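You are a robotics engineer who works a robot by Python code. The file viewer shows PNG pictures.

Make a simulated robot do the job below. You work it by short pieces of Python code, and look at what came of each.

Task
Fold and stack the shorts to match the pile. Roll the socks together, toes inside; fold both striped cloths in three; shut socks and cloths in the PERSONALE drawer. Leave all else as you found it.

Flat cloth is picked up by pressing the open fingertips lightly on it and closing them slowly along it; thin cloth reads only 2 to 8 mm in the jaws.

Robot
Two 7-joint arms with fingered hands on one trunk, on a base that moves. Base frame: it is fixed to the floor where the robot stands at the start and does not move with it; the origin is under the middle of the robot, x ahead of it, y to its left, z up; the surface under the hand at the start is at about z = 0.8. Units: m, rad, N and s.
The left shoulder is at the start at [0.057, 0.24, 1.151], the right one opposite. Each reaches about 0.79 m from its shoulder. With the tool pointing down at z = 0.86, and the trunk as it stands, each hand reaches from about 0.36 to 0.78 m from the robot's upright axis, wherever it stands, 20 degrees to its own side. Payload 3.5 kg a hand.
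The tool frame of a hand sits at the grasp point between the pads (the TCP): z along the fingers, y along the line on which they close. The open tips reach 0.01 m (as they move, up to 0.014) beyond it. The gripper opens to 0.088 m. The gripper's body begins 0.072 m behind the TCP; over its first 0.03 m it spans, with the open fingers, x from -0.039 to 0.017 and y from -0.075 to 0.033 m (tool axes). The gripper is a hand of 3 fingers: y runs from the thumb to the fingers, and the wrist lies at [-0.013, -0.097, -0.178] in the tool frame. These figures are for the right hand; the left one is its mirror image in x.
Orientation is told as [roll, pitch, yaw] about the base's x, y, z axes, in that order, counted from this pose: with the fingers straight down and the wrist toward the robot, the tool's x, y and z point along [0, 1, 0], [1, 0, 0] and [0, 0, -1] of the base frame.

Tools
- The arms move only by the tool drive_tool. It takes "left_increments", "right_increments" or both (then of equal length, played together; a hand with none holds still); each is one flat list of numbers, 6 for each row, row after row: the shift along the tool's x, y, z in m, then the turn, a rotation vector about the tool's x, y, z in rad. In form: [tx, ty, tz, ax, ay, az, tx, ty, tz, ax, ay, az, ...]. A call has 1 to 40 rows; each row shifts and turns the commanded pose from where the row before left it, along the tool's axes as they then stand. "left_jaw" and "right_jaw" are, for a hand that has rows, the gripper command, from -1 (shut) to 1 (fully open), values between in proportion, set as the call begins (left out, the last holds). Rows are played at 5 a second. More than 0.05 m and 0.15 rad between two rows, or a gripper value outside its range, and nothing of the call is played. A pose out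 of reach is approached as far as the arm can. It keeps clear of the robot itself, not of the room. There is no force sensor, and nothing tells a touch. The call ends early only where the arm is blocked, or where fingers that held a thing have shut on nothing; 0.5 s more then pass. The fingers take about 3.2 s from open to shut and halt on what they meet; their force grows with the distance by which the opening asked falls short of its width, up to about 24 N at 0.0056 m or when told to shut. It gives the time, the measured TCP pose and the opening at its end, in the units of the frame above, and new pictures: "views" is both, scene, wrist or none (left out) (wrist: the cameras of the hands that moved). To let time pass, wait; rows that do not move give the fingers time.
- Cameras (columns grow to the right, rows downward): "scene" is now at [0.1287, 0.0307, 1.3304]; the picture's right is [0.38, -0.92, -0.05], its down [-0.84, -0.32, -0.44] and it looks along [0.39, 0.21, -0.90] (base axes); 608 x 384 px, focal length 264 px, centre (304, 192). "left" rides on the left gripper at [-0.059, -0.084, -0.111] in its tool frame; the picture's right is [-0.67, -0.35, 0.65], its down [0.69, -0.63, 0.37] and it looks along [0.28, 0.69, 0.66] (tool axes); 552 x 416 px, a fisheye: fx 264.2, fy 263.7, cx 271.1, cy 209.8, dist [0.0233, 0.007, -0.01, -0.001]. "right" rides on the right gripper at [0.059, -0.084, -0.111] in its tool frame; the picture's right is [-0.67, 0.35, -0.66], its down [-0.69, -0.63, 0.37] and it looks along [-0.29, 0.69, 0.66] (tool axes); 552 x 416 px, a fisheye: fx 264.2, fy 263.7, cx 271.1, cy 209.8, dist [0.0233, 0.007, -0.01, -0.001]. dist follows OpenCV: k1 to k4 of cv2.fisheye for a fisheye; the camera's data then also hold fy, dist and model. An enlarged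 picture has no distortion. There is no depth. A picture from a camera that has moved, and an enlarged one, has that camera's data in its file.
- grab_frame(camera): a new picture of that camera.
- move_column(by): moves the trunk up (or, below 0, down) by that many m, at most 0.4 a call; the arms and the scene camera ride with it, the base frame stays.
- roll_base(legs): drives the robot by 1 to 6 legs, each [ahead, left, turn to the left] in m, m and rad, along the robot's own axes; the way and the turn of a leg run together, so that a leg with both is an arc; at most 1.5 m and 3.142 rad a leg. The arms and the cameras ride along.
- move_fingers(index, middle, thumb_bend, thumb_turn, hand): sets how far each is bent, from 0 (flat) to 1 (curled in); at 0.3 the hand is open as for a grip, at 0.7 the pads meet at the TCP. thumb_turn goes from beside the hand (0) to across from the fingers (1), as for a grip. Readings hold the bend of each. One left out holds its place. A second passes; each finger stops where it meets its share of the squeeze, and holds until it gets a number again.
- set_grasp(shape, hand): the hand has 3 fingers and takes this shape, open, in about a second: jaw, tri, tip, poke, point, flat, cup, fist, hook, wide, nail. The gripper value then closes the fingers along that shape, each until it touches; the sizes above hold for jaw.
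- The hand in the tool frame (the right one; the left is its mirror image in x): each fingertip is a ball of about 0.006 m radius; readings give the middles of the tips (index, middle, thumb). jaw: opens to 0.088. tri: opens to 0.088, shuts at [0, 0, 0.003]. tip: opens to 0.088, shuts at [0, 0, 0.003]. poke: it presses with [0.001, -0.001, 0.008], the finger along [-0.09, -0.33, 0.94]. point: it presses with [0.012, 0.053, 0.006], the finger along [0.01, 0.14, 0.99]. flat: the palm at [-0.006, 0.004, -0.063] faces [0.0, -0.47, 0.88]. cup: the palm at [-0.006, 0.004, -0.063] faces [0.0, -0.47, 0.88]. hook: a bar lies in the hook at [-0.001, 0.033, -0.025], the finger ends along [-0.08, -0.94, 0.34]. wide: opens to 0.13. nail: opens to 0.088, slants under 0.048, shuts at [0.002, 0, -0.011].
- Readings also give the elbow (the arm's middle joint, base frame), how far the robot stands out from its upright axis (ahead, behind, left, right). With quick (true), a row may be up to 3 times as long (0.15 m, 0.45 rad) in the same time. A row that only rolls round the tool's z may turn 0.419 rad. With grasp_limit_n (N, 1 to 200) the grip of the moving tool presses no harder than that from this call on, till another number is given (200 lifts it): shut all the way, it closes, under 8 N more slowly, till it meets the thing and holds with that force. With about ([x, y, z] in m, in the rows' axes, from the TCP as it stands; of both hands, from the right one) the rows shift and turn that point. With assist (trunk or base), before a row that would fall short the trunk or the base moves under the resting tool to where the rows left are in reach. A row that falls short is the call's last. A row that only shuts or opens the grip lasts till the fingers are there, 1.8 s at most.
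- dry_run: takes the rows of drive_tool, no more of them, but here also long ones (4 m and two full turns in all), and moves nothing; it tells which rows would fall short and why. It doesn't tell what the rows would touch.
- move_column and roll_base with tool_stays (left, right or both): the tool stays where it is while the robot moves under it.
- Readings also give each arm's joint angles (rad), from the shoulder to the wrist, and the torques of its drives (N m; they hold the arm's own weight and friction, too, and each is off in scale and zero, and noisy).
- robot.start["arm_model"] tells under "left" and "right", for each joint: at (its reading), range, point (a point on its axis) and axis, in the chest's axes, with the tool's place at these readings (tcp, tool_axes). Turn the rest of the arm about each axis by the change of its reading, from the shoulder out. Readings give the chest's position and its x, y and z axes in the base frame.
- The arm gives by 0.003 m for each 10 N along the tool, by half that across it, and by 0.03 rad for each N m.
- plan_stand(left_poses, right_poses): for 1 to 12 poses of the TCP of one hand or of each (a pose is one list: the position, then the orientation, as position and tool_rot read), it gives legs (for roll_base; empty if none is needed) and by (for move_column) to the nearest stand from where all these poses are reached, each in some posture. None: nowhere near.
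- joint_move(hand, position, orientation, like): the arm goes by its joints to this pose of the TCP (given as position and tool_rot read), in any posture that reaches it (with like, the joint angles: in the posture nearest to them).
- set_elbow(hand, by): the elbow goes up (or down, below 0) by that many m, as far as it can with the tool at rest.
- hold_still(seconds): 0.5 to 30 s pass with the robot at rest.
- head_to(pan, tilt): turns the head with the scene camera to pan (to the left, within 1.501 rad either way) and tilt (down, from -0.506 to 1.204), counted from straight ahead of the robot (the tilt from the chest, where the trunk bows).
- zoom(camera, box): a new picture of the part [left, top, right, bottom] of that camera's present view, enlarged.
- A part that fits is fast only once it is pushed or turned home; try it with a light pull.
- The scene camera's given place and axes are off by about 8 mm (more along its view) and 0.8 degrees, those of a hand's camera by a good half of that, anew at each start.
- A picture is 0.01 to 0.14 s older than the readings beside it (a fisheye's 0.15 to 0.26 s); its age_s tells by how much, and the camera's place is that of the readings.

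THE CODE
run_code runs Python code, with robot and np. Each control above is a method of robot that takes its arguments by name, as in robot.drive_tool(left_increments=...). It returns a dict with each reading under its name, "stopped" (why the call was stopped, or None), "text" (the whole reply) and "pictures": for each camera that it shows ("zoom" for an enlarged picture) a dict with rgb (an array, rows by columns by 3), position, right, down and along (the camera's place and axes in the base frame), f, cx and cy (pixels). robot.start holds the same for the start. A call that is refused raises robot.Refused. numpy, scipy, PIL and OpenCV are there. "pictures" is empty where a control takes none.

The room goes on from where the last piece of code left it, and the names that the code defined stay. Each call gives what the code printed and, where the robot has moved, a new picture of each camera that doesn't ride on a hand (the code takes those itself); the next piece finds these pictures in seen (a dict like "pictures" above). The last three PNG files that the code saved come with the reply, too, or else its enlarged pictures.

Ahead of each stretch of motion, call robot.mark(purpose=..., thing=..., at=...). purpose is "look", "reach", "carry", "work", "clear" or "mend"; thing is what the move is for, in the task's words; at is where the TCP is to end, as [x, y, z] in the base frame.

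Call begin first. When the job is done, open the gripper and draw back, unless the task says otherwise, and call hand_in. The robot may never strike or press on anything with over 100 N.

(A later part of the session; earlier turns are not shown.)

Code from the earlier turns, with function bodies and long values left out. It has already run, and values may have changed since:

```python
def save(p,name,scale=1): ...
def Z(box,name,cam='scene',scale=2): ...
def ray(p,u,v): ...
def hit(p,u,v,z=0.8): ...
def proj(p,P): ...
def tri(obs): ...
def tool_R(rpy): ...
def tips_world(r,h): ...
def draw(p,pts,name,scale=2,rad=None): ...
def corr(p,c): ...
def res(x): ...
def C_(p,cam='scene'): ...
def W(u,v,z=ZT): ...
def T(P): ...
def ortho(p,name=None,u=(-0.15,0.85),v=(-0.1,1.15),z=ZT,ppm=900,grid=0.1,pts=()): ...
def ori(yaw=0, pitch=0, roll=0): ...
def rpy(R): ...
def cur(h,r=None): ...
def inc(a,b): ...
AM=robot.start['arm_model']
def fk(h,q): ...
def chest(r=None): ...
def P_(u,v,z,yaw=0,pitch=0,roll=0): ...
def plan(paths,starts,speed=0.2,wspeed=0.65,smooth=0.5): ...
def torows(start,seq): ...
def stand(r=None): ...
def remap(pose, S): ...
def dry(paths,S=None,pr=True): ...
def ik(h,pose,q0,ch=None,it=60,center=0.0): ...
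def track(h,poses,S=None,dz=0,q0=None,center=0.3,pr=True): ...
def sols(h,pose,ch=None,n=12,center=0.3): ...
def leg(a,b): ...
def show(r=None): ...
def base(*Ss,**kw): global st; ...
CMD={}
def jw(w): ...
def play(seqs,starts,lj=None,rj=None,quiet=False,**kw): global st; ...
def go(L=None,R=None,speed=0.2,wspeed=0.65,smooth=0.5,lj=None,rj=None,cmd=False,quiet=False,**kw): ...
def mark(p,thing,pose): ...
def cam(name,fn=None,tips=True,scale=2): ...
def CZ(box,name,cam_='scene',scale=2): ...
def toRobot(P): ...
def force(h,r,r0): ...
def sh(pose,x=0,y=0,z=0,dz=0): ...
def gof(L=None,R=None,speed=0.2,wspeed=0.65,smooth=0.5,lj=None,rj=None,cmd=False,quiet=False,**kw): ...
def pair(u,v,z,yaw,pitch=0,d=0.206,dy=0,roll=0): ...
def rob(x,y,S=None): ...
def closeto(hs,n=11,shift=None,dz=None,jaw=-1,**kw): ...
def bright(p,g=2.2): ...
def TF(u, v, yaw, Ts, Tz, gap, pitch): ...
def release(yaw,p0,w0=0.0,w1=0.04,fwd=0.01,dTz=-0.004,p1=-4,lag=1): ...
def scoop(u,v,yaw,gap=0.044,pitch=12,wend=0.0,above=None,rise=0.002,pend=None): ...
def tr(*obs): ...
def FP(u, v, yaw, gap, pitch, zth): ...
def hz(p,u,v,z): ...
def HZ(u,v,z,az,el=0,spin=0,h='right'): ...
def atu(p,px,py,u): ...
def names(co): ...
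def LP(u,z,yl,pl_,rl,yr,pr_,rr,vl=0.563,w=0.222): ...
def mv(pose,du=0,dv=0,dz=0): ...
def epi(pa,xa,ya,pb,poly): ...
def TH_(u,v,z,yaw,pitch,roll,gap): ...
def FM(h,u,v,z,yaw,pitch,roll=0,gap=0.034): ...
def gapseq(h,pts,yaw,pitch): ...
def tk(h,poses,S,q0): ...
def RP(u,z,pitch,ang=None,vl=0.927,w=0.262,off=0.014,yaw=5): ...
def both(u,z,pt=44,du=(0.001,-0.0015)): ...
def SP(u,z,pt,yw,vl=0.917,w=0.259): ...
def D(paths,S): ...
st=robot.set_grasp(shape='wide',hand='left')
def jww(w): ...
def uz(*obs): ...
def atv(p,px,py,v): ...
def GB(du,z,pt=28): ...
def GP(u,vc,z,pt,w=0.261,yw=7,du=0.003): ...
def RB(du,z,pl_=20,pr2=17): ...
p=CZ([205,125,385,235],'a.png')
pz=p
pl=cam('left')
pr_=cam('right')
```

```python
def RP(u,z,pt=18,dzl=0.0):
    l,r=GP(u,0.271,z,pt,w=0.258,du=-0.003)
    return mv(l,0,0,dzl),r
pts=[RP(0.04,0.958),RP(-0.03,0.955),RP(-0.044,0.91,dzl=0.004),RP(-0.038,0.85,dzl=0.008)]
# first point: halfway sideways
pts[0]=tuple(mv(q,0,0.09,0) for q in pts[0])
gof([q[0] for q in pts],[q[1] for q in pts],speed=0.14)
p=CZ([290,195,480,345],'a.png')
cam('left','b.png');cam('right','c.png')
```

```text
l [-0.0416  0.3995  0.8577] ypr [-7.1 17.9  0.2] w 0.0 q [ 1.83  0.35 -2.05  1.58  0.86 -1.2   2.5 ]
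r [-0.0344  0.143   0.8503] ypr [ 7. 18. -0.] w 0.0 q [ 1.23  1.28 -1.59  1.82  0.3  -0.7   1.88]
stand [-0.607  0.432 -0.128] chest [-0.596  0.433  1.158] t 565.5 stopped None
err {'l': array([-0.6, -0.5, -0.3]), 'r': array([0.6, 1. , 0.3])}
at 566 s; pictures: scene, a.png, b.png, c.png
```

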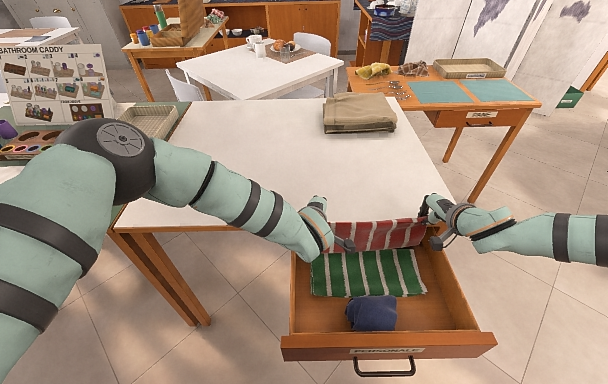

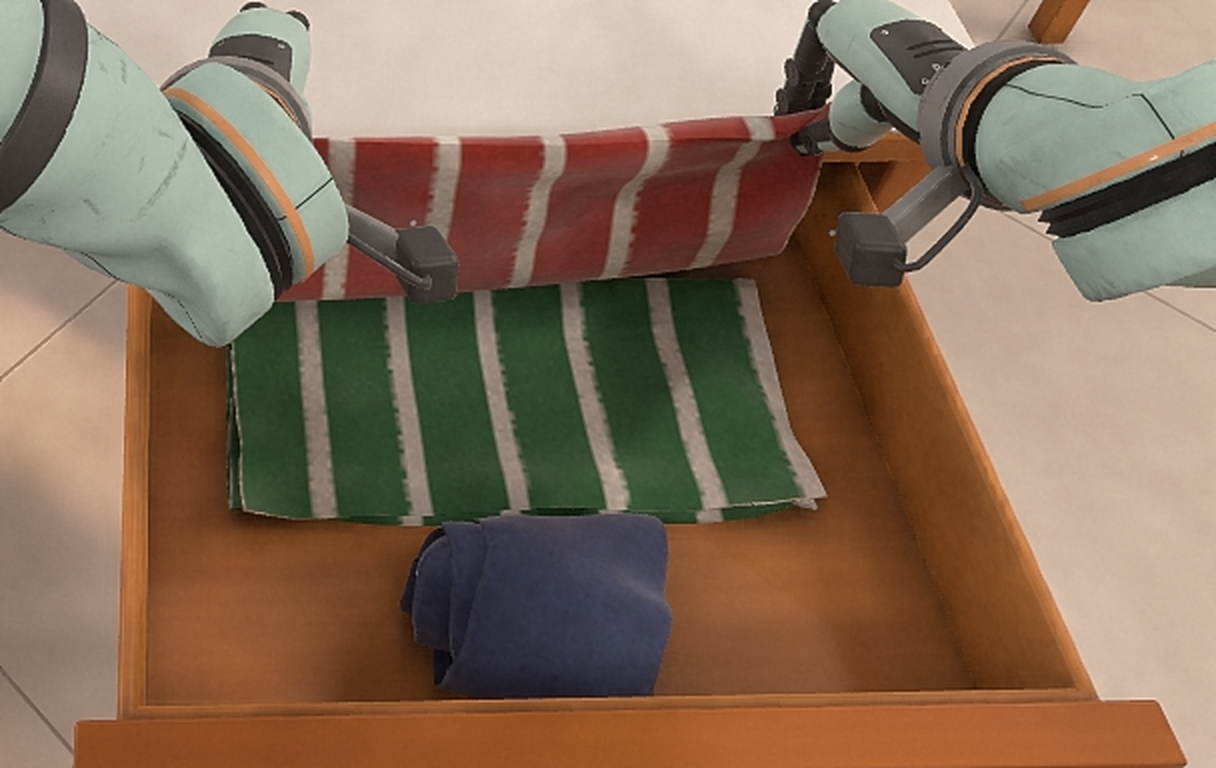

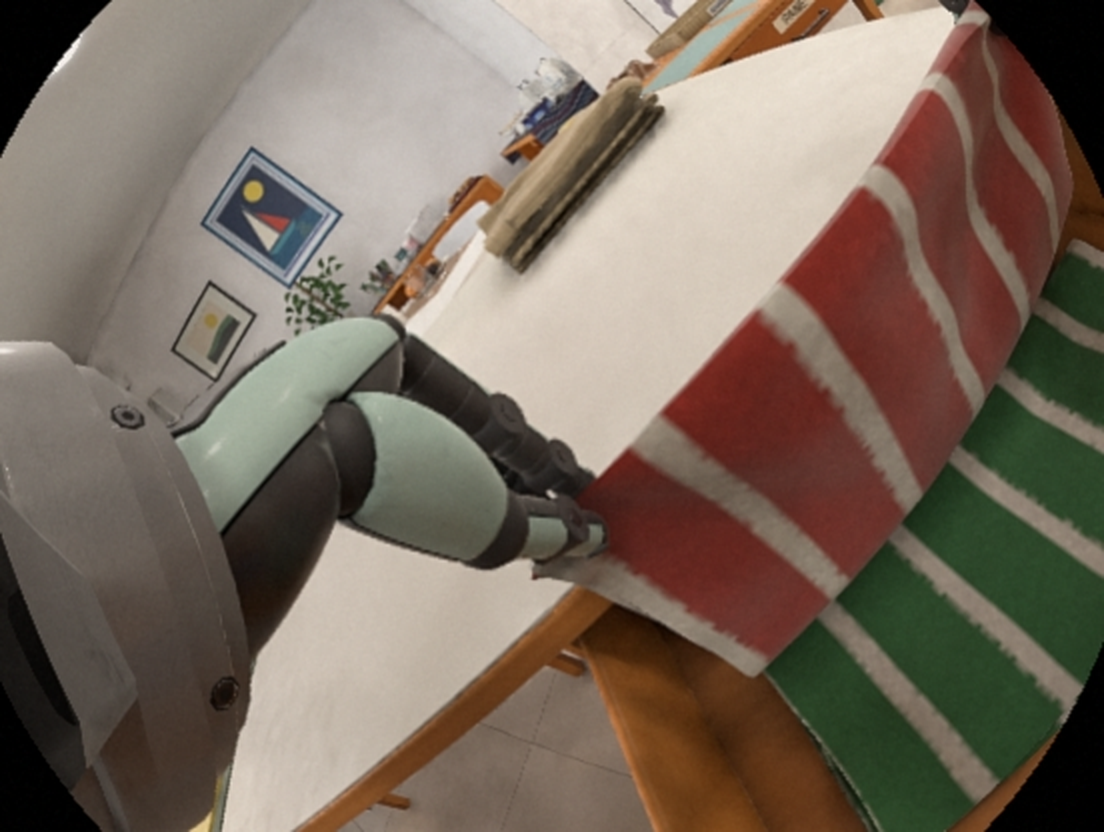

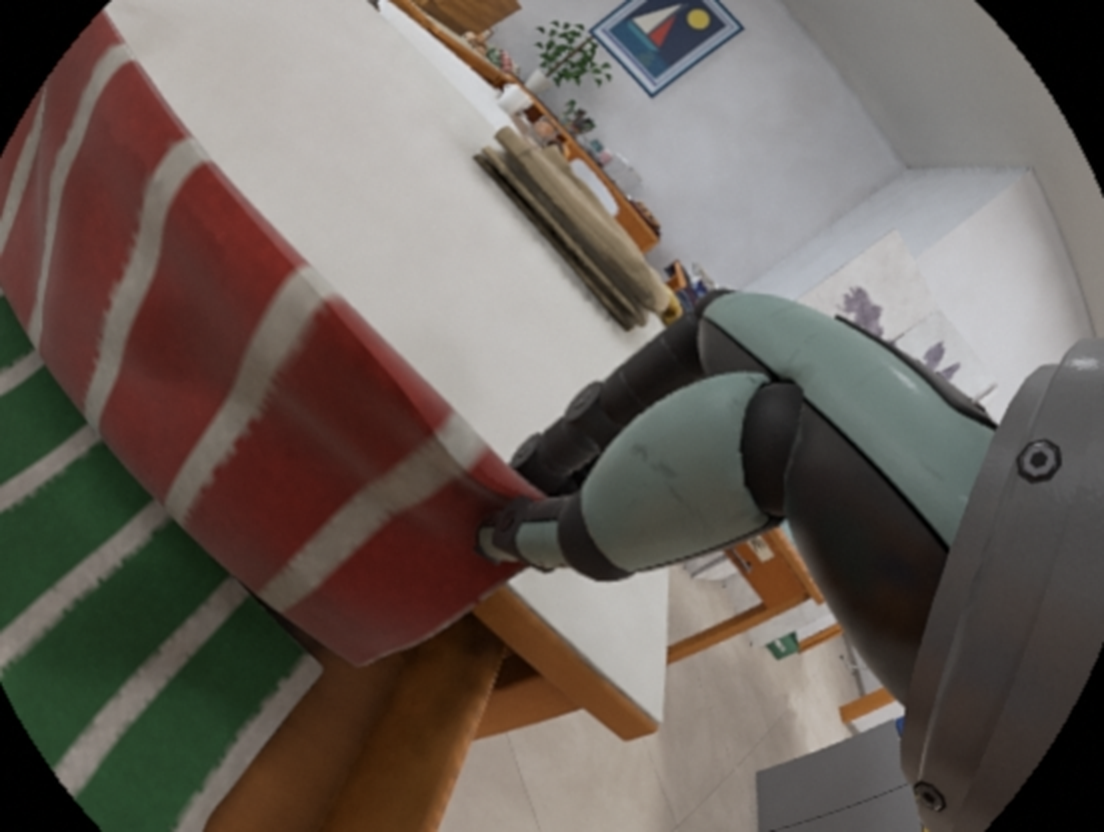

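```python
pz=p;pl=cam('left');pr_=cam('right')
print('red BR',tr((pz,779,254),(pr_,362,664)))
print('red B5',tr((pz,703,265),(pr_,274,604)))
print('red B4',tr((pz,614,278),(pr_,173,514),(pl,1024,312)))
print('red B2',tr((pz,334,299),(pl,838,587)))
print('red BL',atu(pl,755,676,-0.045))
print('green far R',tr((pz,755,280),(pr_,321,668)))
print('green corners',[hz(pz,*q,0.697) for q in [(755,280),(826,497),(232,510),(230,345),(420,524),(712,522)]])
print('sock',[hz(pz,*q,0.745) for q in [(510,514),(660,520),(440,525)]])
```

```text
red BR (array([-0.033,  0.121,  0.738]), array([0.0007, 0.0007]))
red B5 (array([-0.04 ,  0.164,  0.739]), array([0.0001, 0.0001]))
red B4 (array([-0.046,  0.214,  0.74 ]), array([0.0021, 0.0005, 0.0023]))
red B2 (array([-0.047,  0.363,  0.725]), array([0.0018, 0.0018]))
red BL [-0.045  0.419  0.718]
green far R (array([-0.035,  0.128,  0.716]), array([0.0005, 0.0005]))
green corners [array([-0.023,  0.119,  0.697]), array([-0.151,  0.123,  0.697]), array([-0.152,  0.42 ,  0.697]), array([-0.059,  0.419,  0.697]), array([-0.161,  0.327,  0.697]), array([-0.162,  0.183,  0.697])]
sock [array([-0.178,  0.293,  0.745]), array([-0.182,  0.224,  0.745]), array([-0.183,  0.326,  0.745])]
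at 566 s; pictures: none, as the robot has not moved
```

```python
pts=[RP(-0.029,0.825,18,0.008),RP(-0.071,0.796,17,0.006),RP(-0.110,0.757,16,0.003),RP(-0.128,0.730,15,0.0)]
gof([q[0] for q in pts],[q[1] for q in pts],speed=0.08,cmd=True)
p=CZ([290,215,480,345],'a.png')
cam('left','b.png');cam('right','c.png')
```

```text
l [-0.1302  0.3999  0.7293] ypr [-7.  15.1  0.2] w 0.0 q [ 1.44  0.26 -1.99  1.55  0.66 -1.46  2.61]
r [-0.1247  0.1435  0.7301] ypr [ 6.8 14.9  0.3] w 0.0 q [ 0.87  1.2  -1.53  1.83 -0.06 -0.81  2.11]
stand [-0.607  0.432 -0.128] chest [-0.596  0.433  1.157] t 570.0 stopped None
err {'l': array([ 0.8, -0.1, -0.7]), 'r': array([0.3, 1.5, 0.1])}
at 570 s; pictures: scene, a.png, b.png, c.png
```

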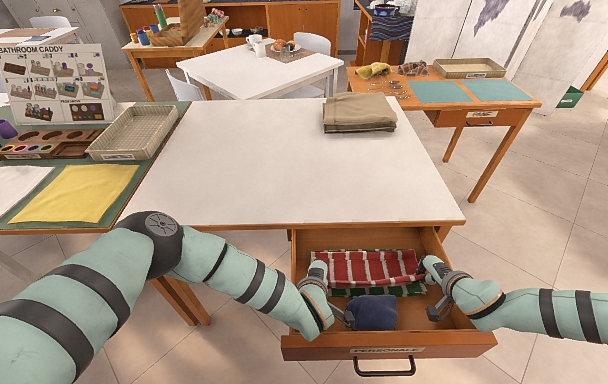

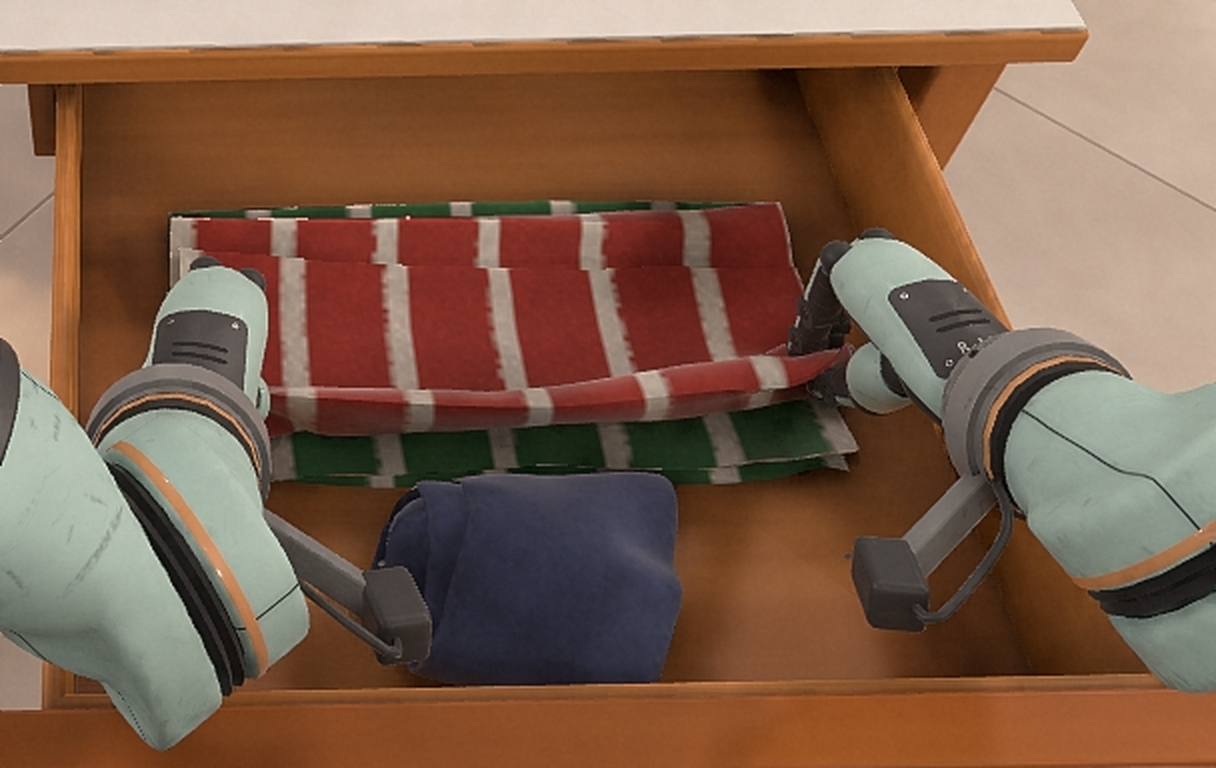

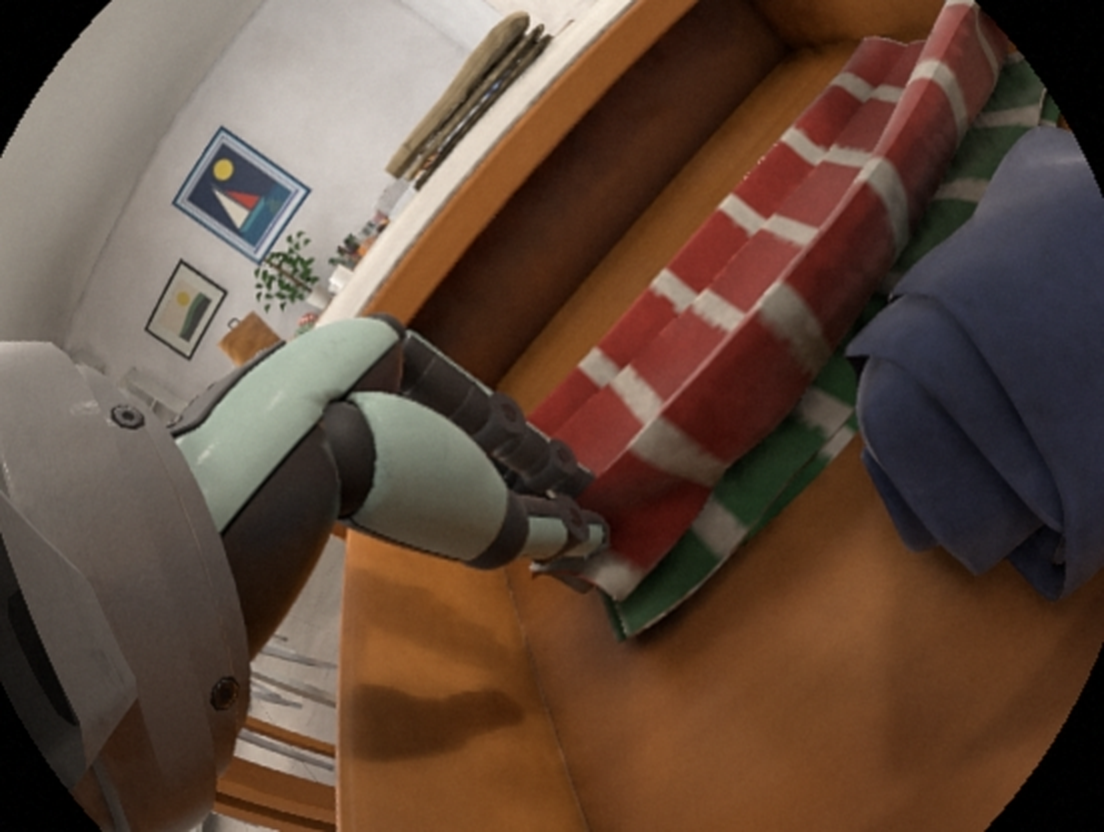

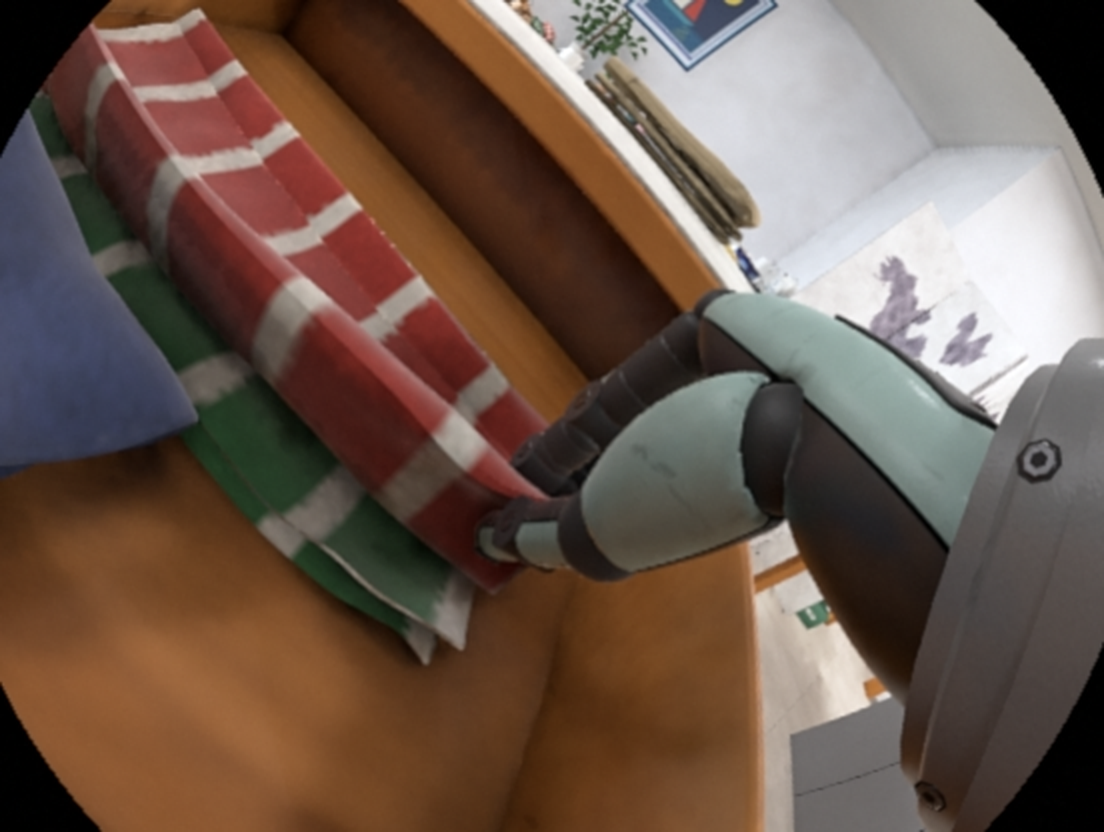

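```python
pz=p
print('far fold',[hz(pz,*q,0.707) for q in [(172,216),(385,219),(592,213),(780,203)]])
print('top edge',[hz(pz,*q,0.711) for q in [(182,248),(395,264),(600,268),(795,265)]])
print('green far',[hz(pz,*q,0.697) for q in [(172,212),(360,205),(560,201)]])
print('near fold top',[hz(pz,*q,0.735) for q in [(300,390),(418,392),(538,391),(650,372),(768,356)]])
print('near bottom',[hz(pz,*q,0.708) for q in [(300,430),(418,432),(538,424),(655,420),(775,400)]])
```

```text
far fold [array([-0.031,  0.418,  0.707]), array([-0.035,  0.315,  0.707]), array([-0.034,  0.215,  0.707]), array([-0.03 ,  0.123,  0.707])]
top edge [array([-0.051,  0.414,  0.711]), array([-0.062,  0.314,  0.711]), array([-0.066,  0.219,  0.711]), array([-0.066,  0.128,  0.711])]
green far [array([-0.022,  0.418,  0.697]), array([-0.02 ,  0.324,  0.697]), array([-0.02 ,  0.226,  0.697])]
near fold top [array([-0.136,  0.366,  0.735]), array([-0.138,  0.317,  0.735]), array([-0.138,  0.266,  0.735]), array([-0.131,  0.217,  0.735]), array([-0.124,  0.165,  0.735])]
near bottom [array([-0.141,  0.365,  0.708]), array([-0.143,  0.314,  0.708]), array([-0.14 ,  0.262,  0.708]), array([-0.139,  0.211,  0.708]), array([-0.131,  0.156,  0.708])]
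at 570 s; pictures: none, as the robot has not moved
```

```python
pts=[RP(-0.140,0.7175,18,0.0)]
gof([q[0] for q in pts],[q[1] for q in pts],speed=0.05,cmd=True)
mark('clear','red striped cloth',RP(-0.14,0.83)[1])
seqs={h:[sh(CMD[h],y=-0.0027*min(i,4),dz=0.0018*min(i,4)) for i in range(1,6)] for h in('left','right')}
play(seqs,{h:CMD[h] for h in seqs},lj=jww(0.024),rj=jw(0.024))
p=CZ([290,215,480,345],'a.png')
cam('left','b.png');cam('right','c.png')
```

```text
l [-0.1424  0.3998  0.717 ] ypr [-6.8 18.  -0.2] w 0.0 q [ 1.33  0.26 -1.95  1.54  0.57 -1.55  2.62]
r [-0.136   0.1435  0.717 ] ypr [ 6.9 18.   0.1] w 0.0 q [ 0.77  1.18 -1.49  1.82 -0.2  -0.84  2.19]
stand [-0.607  0.432 -0.128] chest [-0.596  0.433  1.157] t 571.5 stopped None
err {'l': array([ 0.6, -0.2, -0.5]), 'r': array([ 1. ,  1.5, -0.5])}
l [-0.1523  0.4008  0.7208] ypr [-6.8 18.  -0.2] w 0.0235 q [ 1.32  0.26 -1.94  1.59  0.58 -1.6   2.64]
r [-0.1464  0.1424  0.7208] ypr [ 6.9 17.9  0.1] w 0.0247 q [ 0.75  1.2  -1.48  1.86 -0.21 -0.86  2.19]
stand [-0.607  0.432 -0.128] chest [-0.597  0.433  1.157] t 572.7 stopped None
err {'l': array([ 0.9, -0.5, -0.6]), 'r': array([ 0.8,  1.7, -0.6])}
at 573 s; pictures: scene, a.png, b.png, c.png
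```

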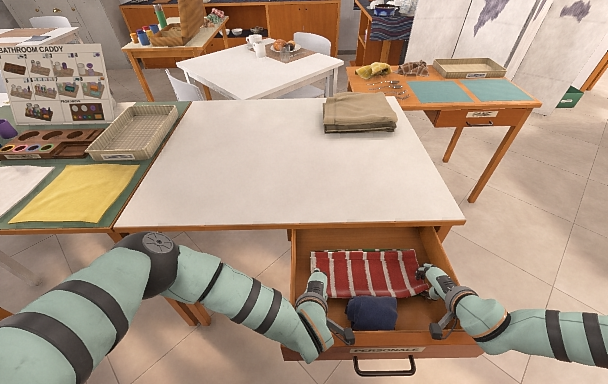

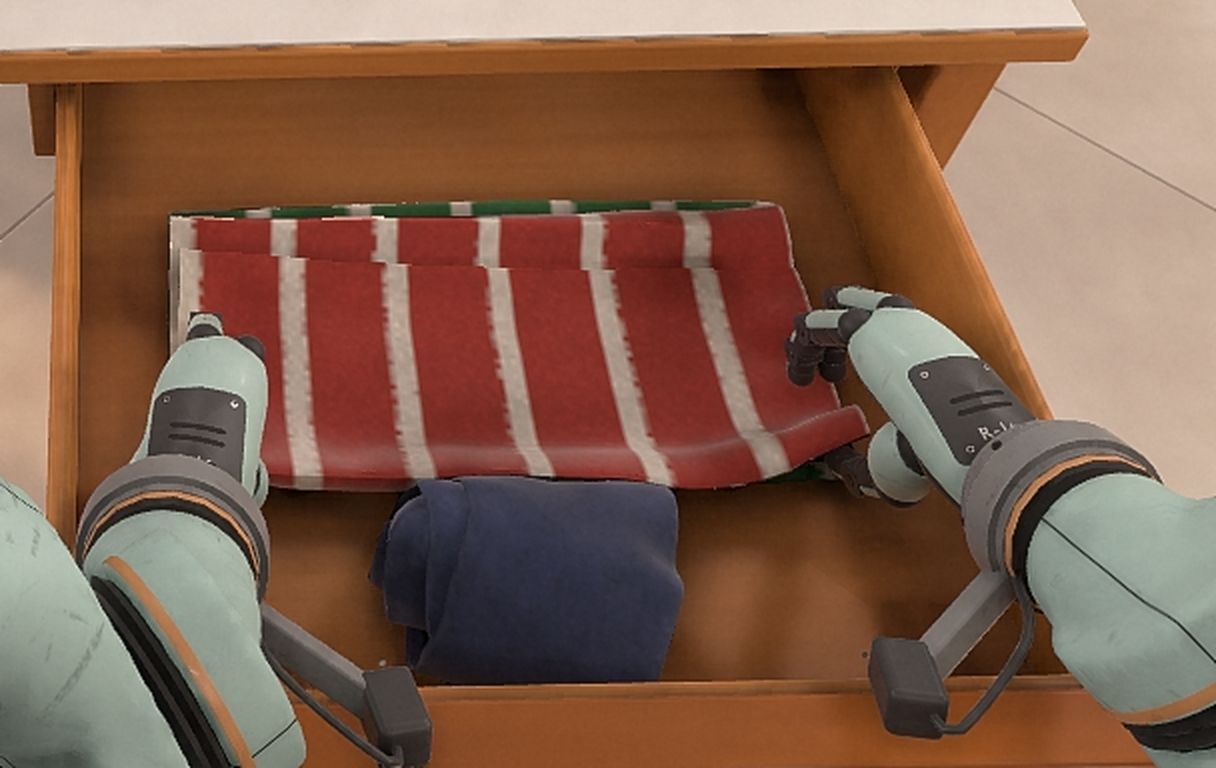

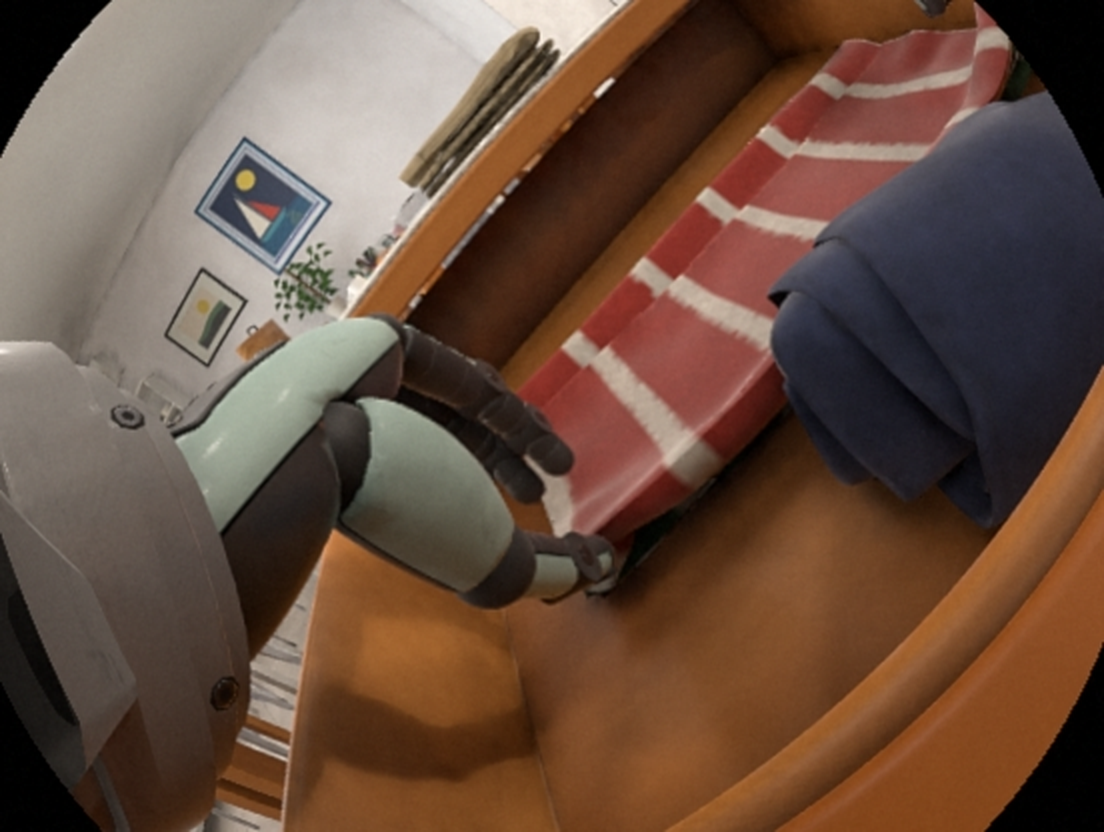

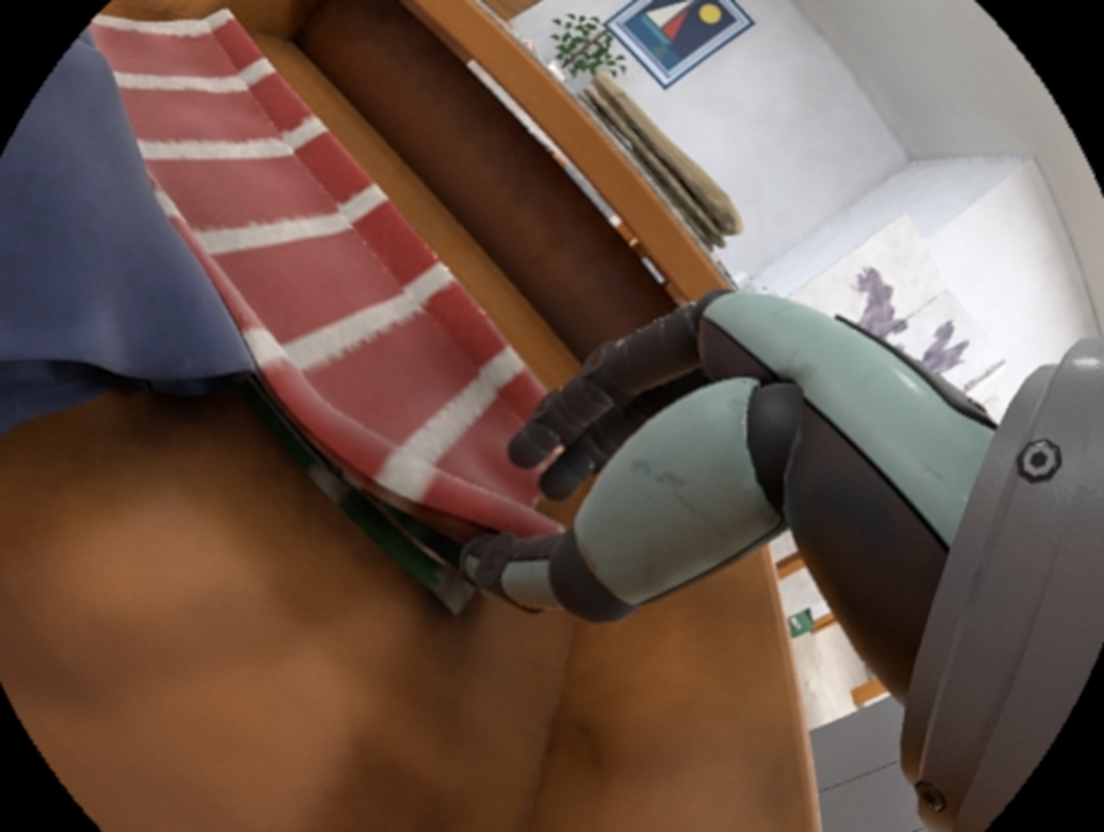

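```python
L=[mv(CMD['left'],-0.014,0,0.006),mv(CMD['left'],-0.018,0,0.03),mv(CMD['left'],-0.005,0,0.06)]
R=[mv(CMD['right'],-0.016,0,0.006),mv(CMD['right'],-0.021,0,0.03),mv(CMD['right'],-0.008,0,0.06)]
gof(L,R,speed=0.07,cmd=True)
p=CZ([290,215,480,345],'a.png')
cam('left','b.png');cam('right','c.png')
```

```text
l [-0.1573  0.4012  0.7809] ypr [-6.8 18.  -0.2] w 0.0235 q [ 1.35  0.37 -1.79  1.79  0.68 -1.75  2.57]
r [-0.1547  0.1419  0.7818] ypr [ 6.9 17.9  0. ] w 0.0247 q [ 0.83  1.35 -1.48  2.08 -0.05 -0.92  2.12]
stand [-0.607  0.432 -0.128] chest [-0.596  0.433  1.156] t 574.8 stopped None
err {'l': array([ 0.9, -0.1, -0.5]), 'r': array([0.5, 1.2, 0.4])}
at 575 s; pictures: scene, a.png, b.png, c.png
```

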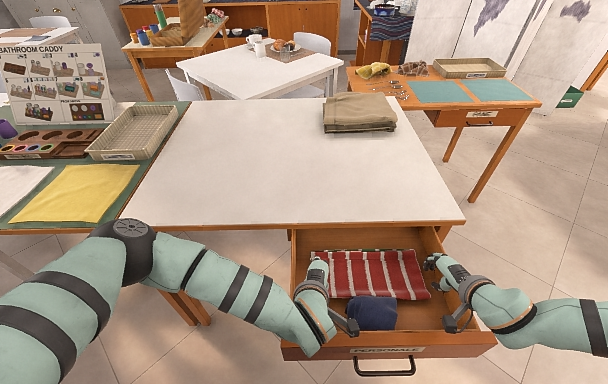

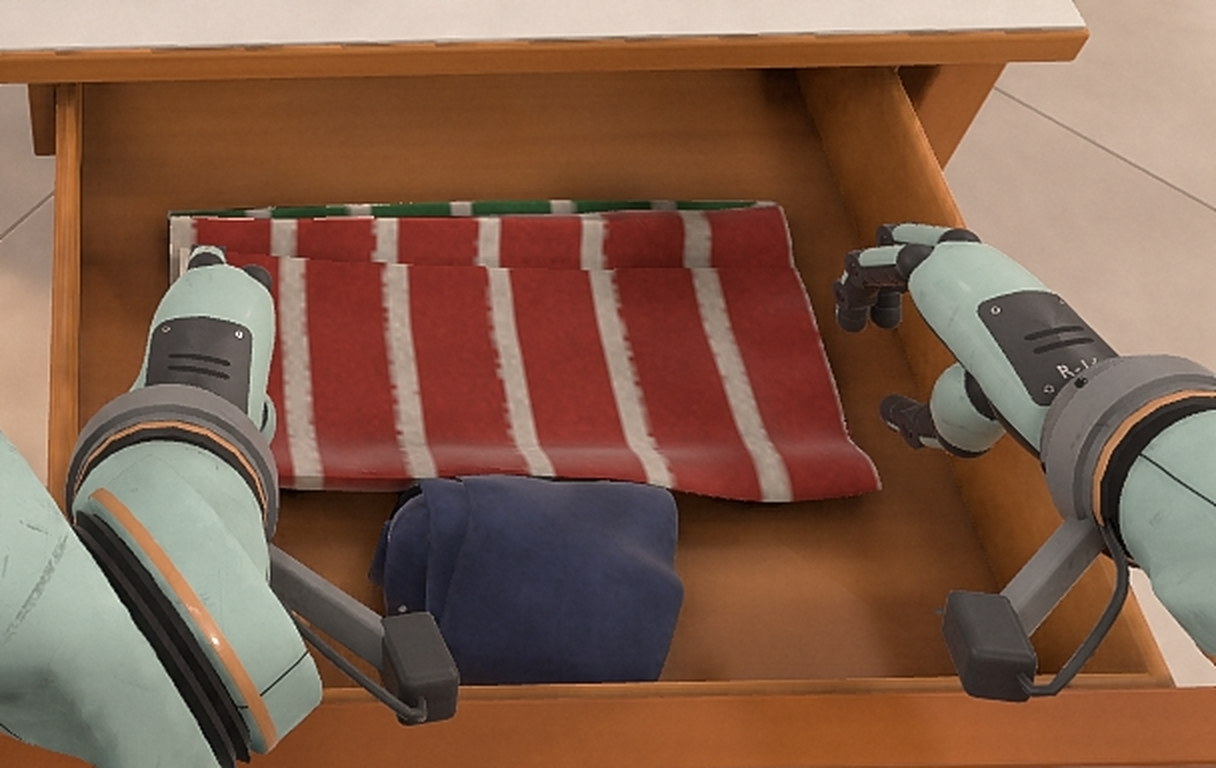

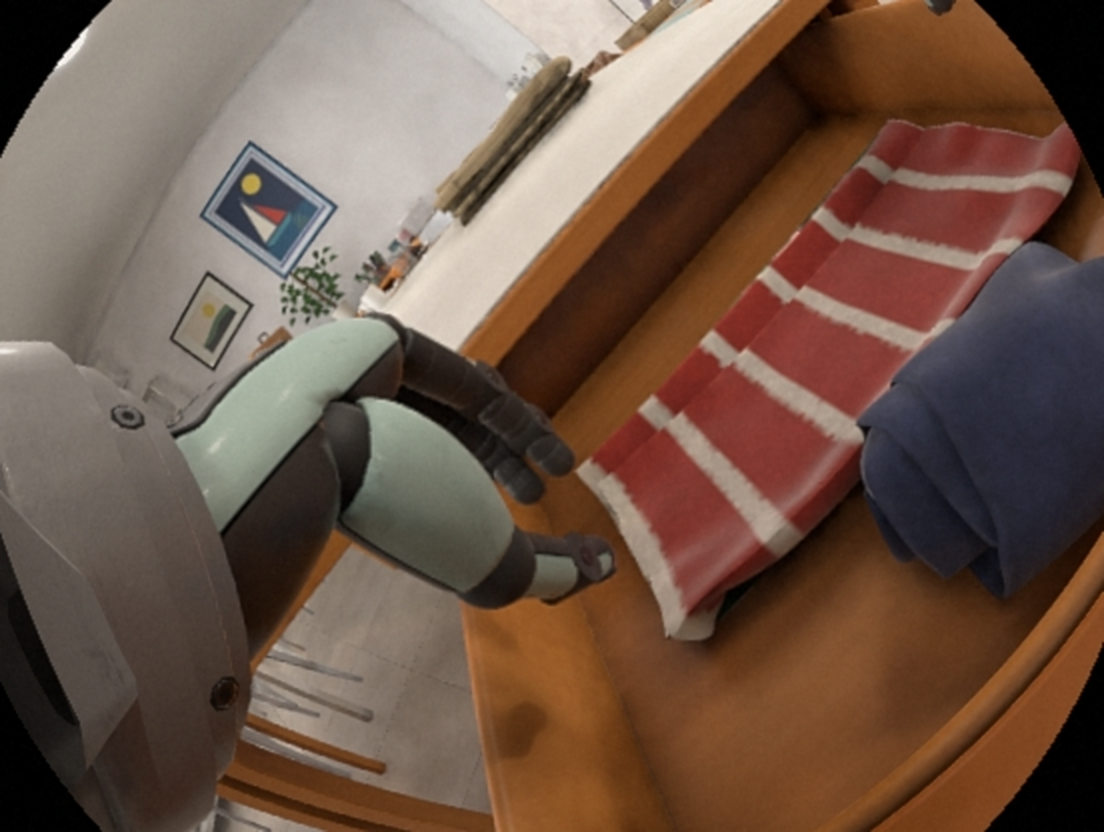

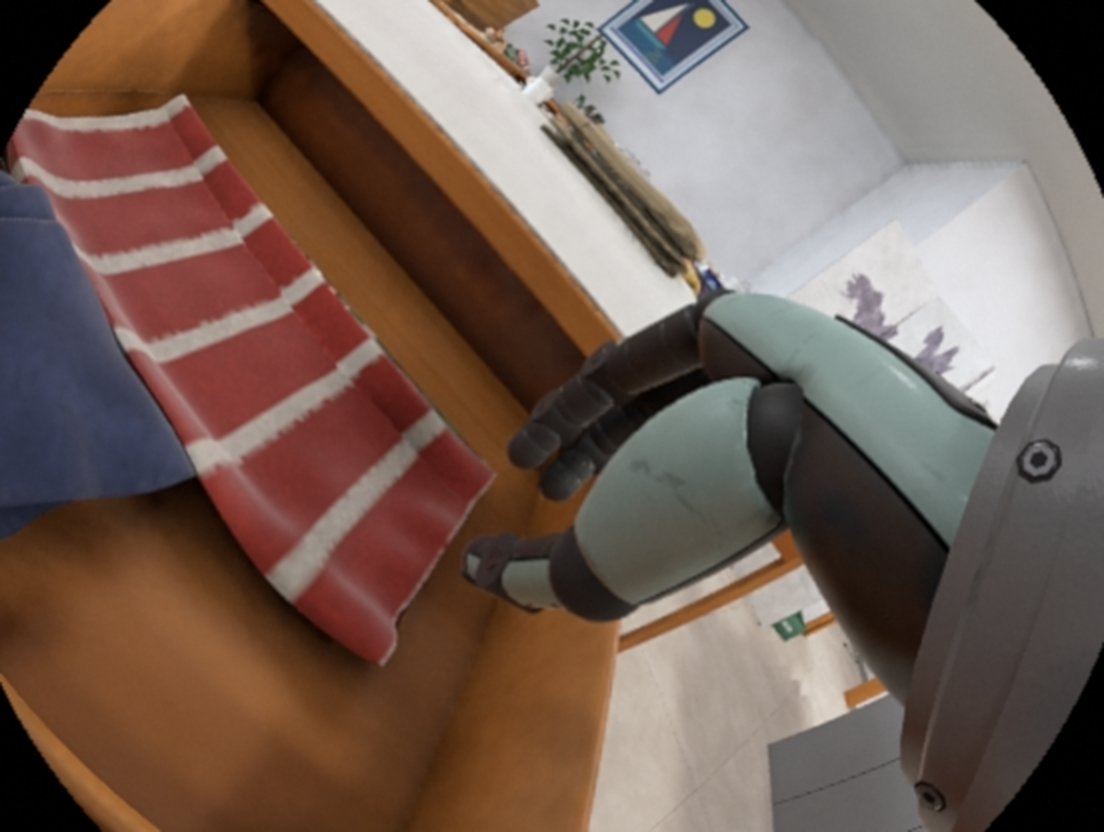

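```python
pz=p;pl=cam('left');pr_=cam('right')
print('edge s2',tr((pz,293,257),(pl,672,417),(pr_,198,172)))
print('edge s3',tr((pz,396,264),(pl,740,357),(pr_,239,233)))
print('edge s4',tr((pz,498,267),(pl,802,292),(pr_,285,305)))
print('edge s5',tr((pz,601,269),(pl,854,232),(pr_,344,373)))
print('edge s6',tr((pz,704,268),(pl,895,174),(pr_,409,444)))
print('far s2',tr((pz,284,219),(pl,645,401),(pr_,220,152)))
print('far s4',tr((pz,488,216),(pl,763,272),(pr_,317,274)))
print('far s6',tr((pz,696,210),(pl,862,160),(pr_,440,418)))
print('near R',tr((pz,880,489),(pr_,382,665)))
print('near s6',tr((pz,777,501),(pr_,281,590)))
print('near s2',tr((pz,308,488),(pl,790,545)))
import types
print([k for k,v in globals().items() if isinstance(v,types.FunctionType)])
```

```text
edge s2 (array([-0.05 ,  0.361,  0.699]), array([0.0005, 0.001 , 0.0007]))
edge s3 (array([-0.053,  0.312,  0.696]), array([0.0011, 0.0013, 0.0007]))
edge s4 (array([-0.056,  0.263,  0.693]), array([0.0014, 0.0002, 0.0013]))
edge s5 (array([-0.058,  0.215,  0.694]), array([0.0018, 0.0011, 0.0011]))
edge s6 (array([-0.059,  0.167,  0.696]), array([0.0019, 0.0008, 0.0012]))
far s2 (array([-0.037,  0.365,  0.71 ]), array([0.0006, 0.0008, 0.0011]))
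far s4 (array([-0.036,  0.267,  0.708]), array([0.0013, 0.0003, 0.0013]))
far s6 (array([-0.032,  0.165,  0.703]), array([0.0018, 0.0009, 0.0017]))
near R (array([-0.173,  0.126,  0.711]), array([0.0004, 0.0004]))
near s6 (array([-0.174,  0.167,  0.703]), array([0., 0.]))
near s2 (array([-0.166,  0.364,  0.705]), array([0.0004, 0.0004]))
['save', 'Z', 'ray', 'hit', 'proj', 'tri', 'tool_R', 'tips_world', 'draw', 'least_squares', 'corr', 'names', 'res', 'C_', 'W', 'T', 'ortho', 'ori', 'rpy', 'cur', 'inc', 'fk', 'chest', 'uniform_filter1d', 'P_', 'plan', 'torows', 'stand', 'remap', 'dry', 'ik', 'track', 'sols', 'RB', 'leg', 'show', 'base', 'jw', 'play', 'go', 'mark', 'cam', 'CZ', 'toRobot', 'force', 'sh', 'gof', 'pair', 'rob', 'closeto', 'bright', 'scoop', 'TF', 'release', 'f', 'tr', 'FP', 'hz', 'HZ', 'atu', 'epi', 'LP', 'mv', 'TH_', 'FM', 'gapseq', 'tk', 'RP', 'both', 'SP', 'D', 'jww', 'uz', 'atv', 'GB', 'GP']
at 575 s; pictures: none, as the robot has not moved
```

```python
print(np.round(AM['right']['range'],2))
S0=tuple(stand())
stroke=[FM('right',-0.10,0.175,0.73,7,10,gap=0.0),FM('right',-0.098,0.175,0.704,7,10,gap=0.0),FM('right',-0.080,0.175,0.704,7,10,gap=0.0),FM('right',-0.085,0.17,0.75,7,14,gap=0.0)]
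print(D({'right':stroke},S0))
q=track('right',stroke)
print('--push at right end')
for yaw,v in [(20,0.11),(30,0.11),(10,0.13)]:
    path=[P_(-0.15,0.13,0.79,10,18),P_(-0.25,v-0.02,0.80,yaw,22),P_(-0.325,v-0.02,0.795,yaw,28),P_(-0.325,v,0.745,yaw,35),P_(-0.2,v,0.745,yaw*0.7,45),P_(-0.011,v,0.74,yaw*0.4,55)]
    print(yaw,v,D({'right':stroke+path},S0))
    track('right',path,q0=q)
```

```text
[[-1.15  2.97]
 [-0.4   2.57]
 [-2.57  2.57]
 [ 0.03  2.51]
 [-2.86  2.86]
 [-2.86  2.86]
 [-3.    3.  ]]
ok
r [ 0.34  0.79 -0.59  1.76  0.48 -0.93  1.  ] err 0.000 0.000 elbow [-0.09 -0.34  0.94] wrist [ 0.09 -0.12  0.89]
r [ 0.3   0.69 -0.52  1.66  0.44 -0.87  0.87] err 0.000 0.000 elbow [-0.1  -0.33  0.92] wrist [ 0.09 -0.12  0.86]
r [ 0.35  0.66 -0.52  1.6   0.47 -0.85  0.83] err 0.000 0.000 elbow [-0.09 -0.31  0.92] wrist [ 0.11 -0.12  0.86]
r [ 0.29  0.71 -0.44  1.77  0.48 -0.92  0.85] err 0.000 0.000 elbow [-0.1  -0.33  0.92] wrist [ 0.1  -0.13  0.9 ]
--push at right end
20 0.11 ok
r [ 0.06  0.92 -0.33  2.02  0.5  -0.79  0.84] err 0.000 0.000 elbow [-0.15 -0.4   0.96] wrist [ 0.05 -0.2   0.93]
r [-0.39  1.17 -0.16  2.14  0.38 -0.28  0.71] err 0.000 0.000 elbow [-0.22 -0.47  1.04] wrist [-0.02 -0.29  0.93]
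r [-0.71  0.99 -0.03  2.19  0.21  0.    0.52] err 0.000 0.000 elbow [-0.31 -0.46  1.05] wrist [-0.1  -0.32  0.91]
r [-0.61  0.82 -0.18  2.    0.19  0.24  0.24] err 0.000 0.000 elbow [-0.32 -0.43  1.  ] wrist [-0.12 -0.31  0.84]
r [-0.26  0.66 -0.2   1.76  0.31  0.24  0.12] err 0.000 0.000 elbow [-0.26 -0.38  0.92] wrist [-0.02 -0.26  0.8 ]
r [ 0.34  0.52 -0.34  1.06  0.41  0.51 -0.06] err 0.000 0.000 elbow [-0.1  -0.28  0.9 ] wrist [ 0.14 -0.19  0.76]
30 0.11 ok
r [ 0.06  0.92 -0.33  2.02  0.5  -0.79  0.84] err 0.000 0.000 elbow [-0.15 -0.4   0.96] wrist [ 0.05 -0.2   0.93]
r [-0.3   1.36 -0.3   2.07  0.48 -0.03  0.55] err 0.000 0.000 elbow [-0.18 -0.48  1.08] wrist [-0.   -0.31  0.93]
r [-0.67  1.23 -0.13  2.12  0.42  0.21  0.29] err 0.000 0.000 elbow [-0.26 -0.48  1.09] wrist [-0.08 -0.34  0.91]
r [-0.44  1.2  -0.49  1.94  0.67  0.52 -0.21] err 0.000 0.000 elbow [-0.23 -0.47  1.05] wrist [-0.1  -0.33  0.84]
r [-0.12  0.99 -0.54  1.71  0.81  0.51 -0.29] err 0.000 0.000 elbow [-0.19 -0.43  0.97] wrist [-0.01 -0.28  0.8 ]
r [ 0.41  0.64 -0.56  1.02  0.57  0.62 -0.1 ] err 0.000 0.000 elbow [-0.08 -0.3   0.92] wrist [ 0.14 -0.2   0.76]
10 0.13 ok
r [ 0.06  0.92 -0.33  2.02  0.5  -0.79  0.84] err 0.000 0.000 elbow [-0.15 -0.4   0.96] wrist [ 0.05 -0.2   0.93]
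r [-0.39  0.92 -0.13  2.25  0.3  -0.59  0.81] err 0.000 0.000 elbow [-0.26 -0.44  0.99] wrist [-0.05 -0.25  0.93]
r [-0.71  0.75 -0.04  2.3   0.07 -0.25  0.65] err 0.000 0.000 elbow [-0.36 -0.43  1.  ] wrist [-0.13 -0.28  0.91]
r [-0.66  0.53 -0.11  2.08 -0.07  0.06  0.42] err 0.000 0.000 elbow [-0.38 -0.38  0.96] wrist [-0.15 -0.27  0.84]
r [-0.3   0.41 -0.1   1.82  0.01  0.1   0.3 ] err 0.000 0.000 elbow [-0.3  -0.33  0.89] wrist [-0.04 -0.23  0.8 ]
r [ 0.3   0.36 -0.16  1.12  0.29  0.41 -0.1 ] err 0.000 0.000 elbow [-0.12 -0.25  0.88] wrist [ 0.12 -0.16  0.76]
at 575 s; pictures: scene
```

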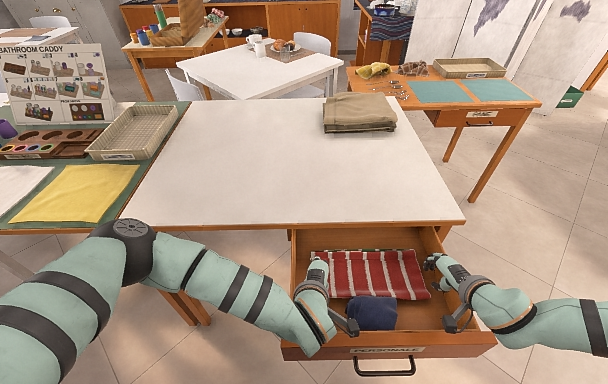

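```python
dn=FM('right',-0.098,0.178,0.7025,7,10,gap=0.0)
mark('reach','red striped cloth',dn)
Lp=[P_(-0.16,0.43,0.86,-5,18),P_(-0.16,0.60,0.92,0,20),P_(-0.16,0.62,0.925,0,20)]
Rp=[FM('right',-0.115,0.165,0.765,7,14,gap=0.0),FM('right',-0.098,0.178,0.722,7,10,gap=0.0),dn]
gof(Lp,Rp,speed=[0.16,0.16,0.035],rj=-1)
st_dn=st
p=CZ([290,215,480,345],'a.png')
cam('right','c.png')
print(tips_world(st,'right') if False else [T(x).round(4) for x in tips_world(st,'right')])
```

```text
l [-0.1596  0.6203  0.9261] ypr [-0.3 20.2  0.3] w 0.0235 q [ 1.5   1.24 -1.76  2.47  0.67 -1.65  2.44]
r [-0.1043  0.1798  0.704 ] ypr [7.  9.9 0.2] w 0.0 q [ 0.95  1.05 -1.57  1.7   0.14 -0.8   1.99]
stand [-0.607  0.432 -0.128] chest [-0.596  0.434  1.156] t 578.5 stopped None
err {'l': array([0.4, 0.3, 1.1]), 'r': array([ 0.3,  0.6, -0.4])}
[array([-0.1003,  0.1849,  0.7022]), array([-0.1003,  0.1703,  0.7006]), array([-0.1069,  0.1791,  0.7024])]
at 578 s; pictures: scene, a.png, c.png
```

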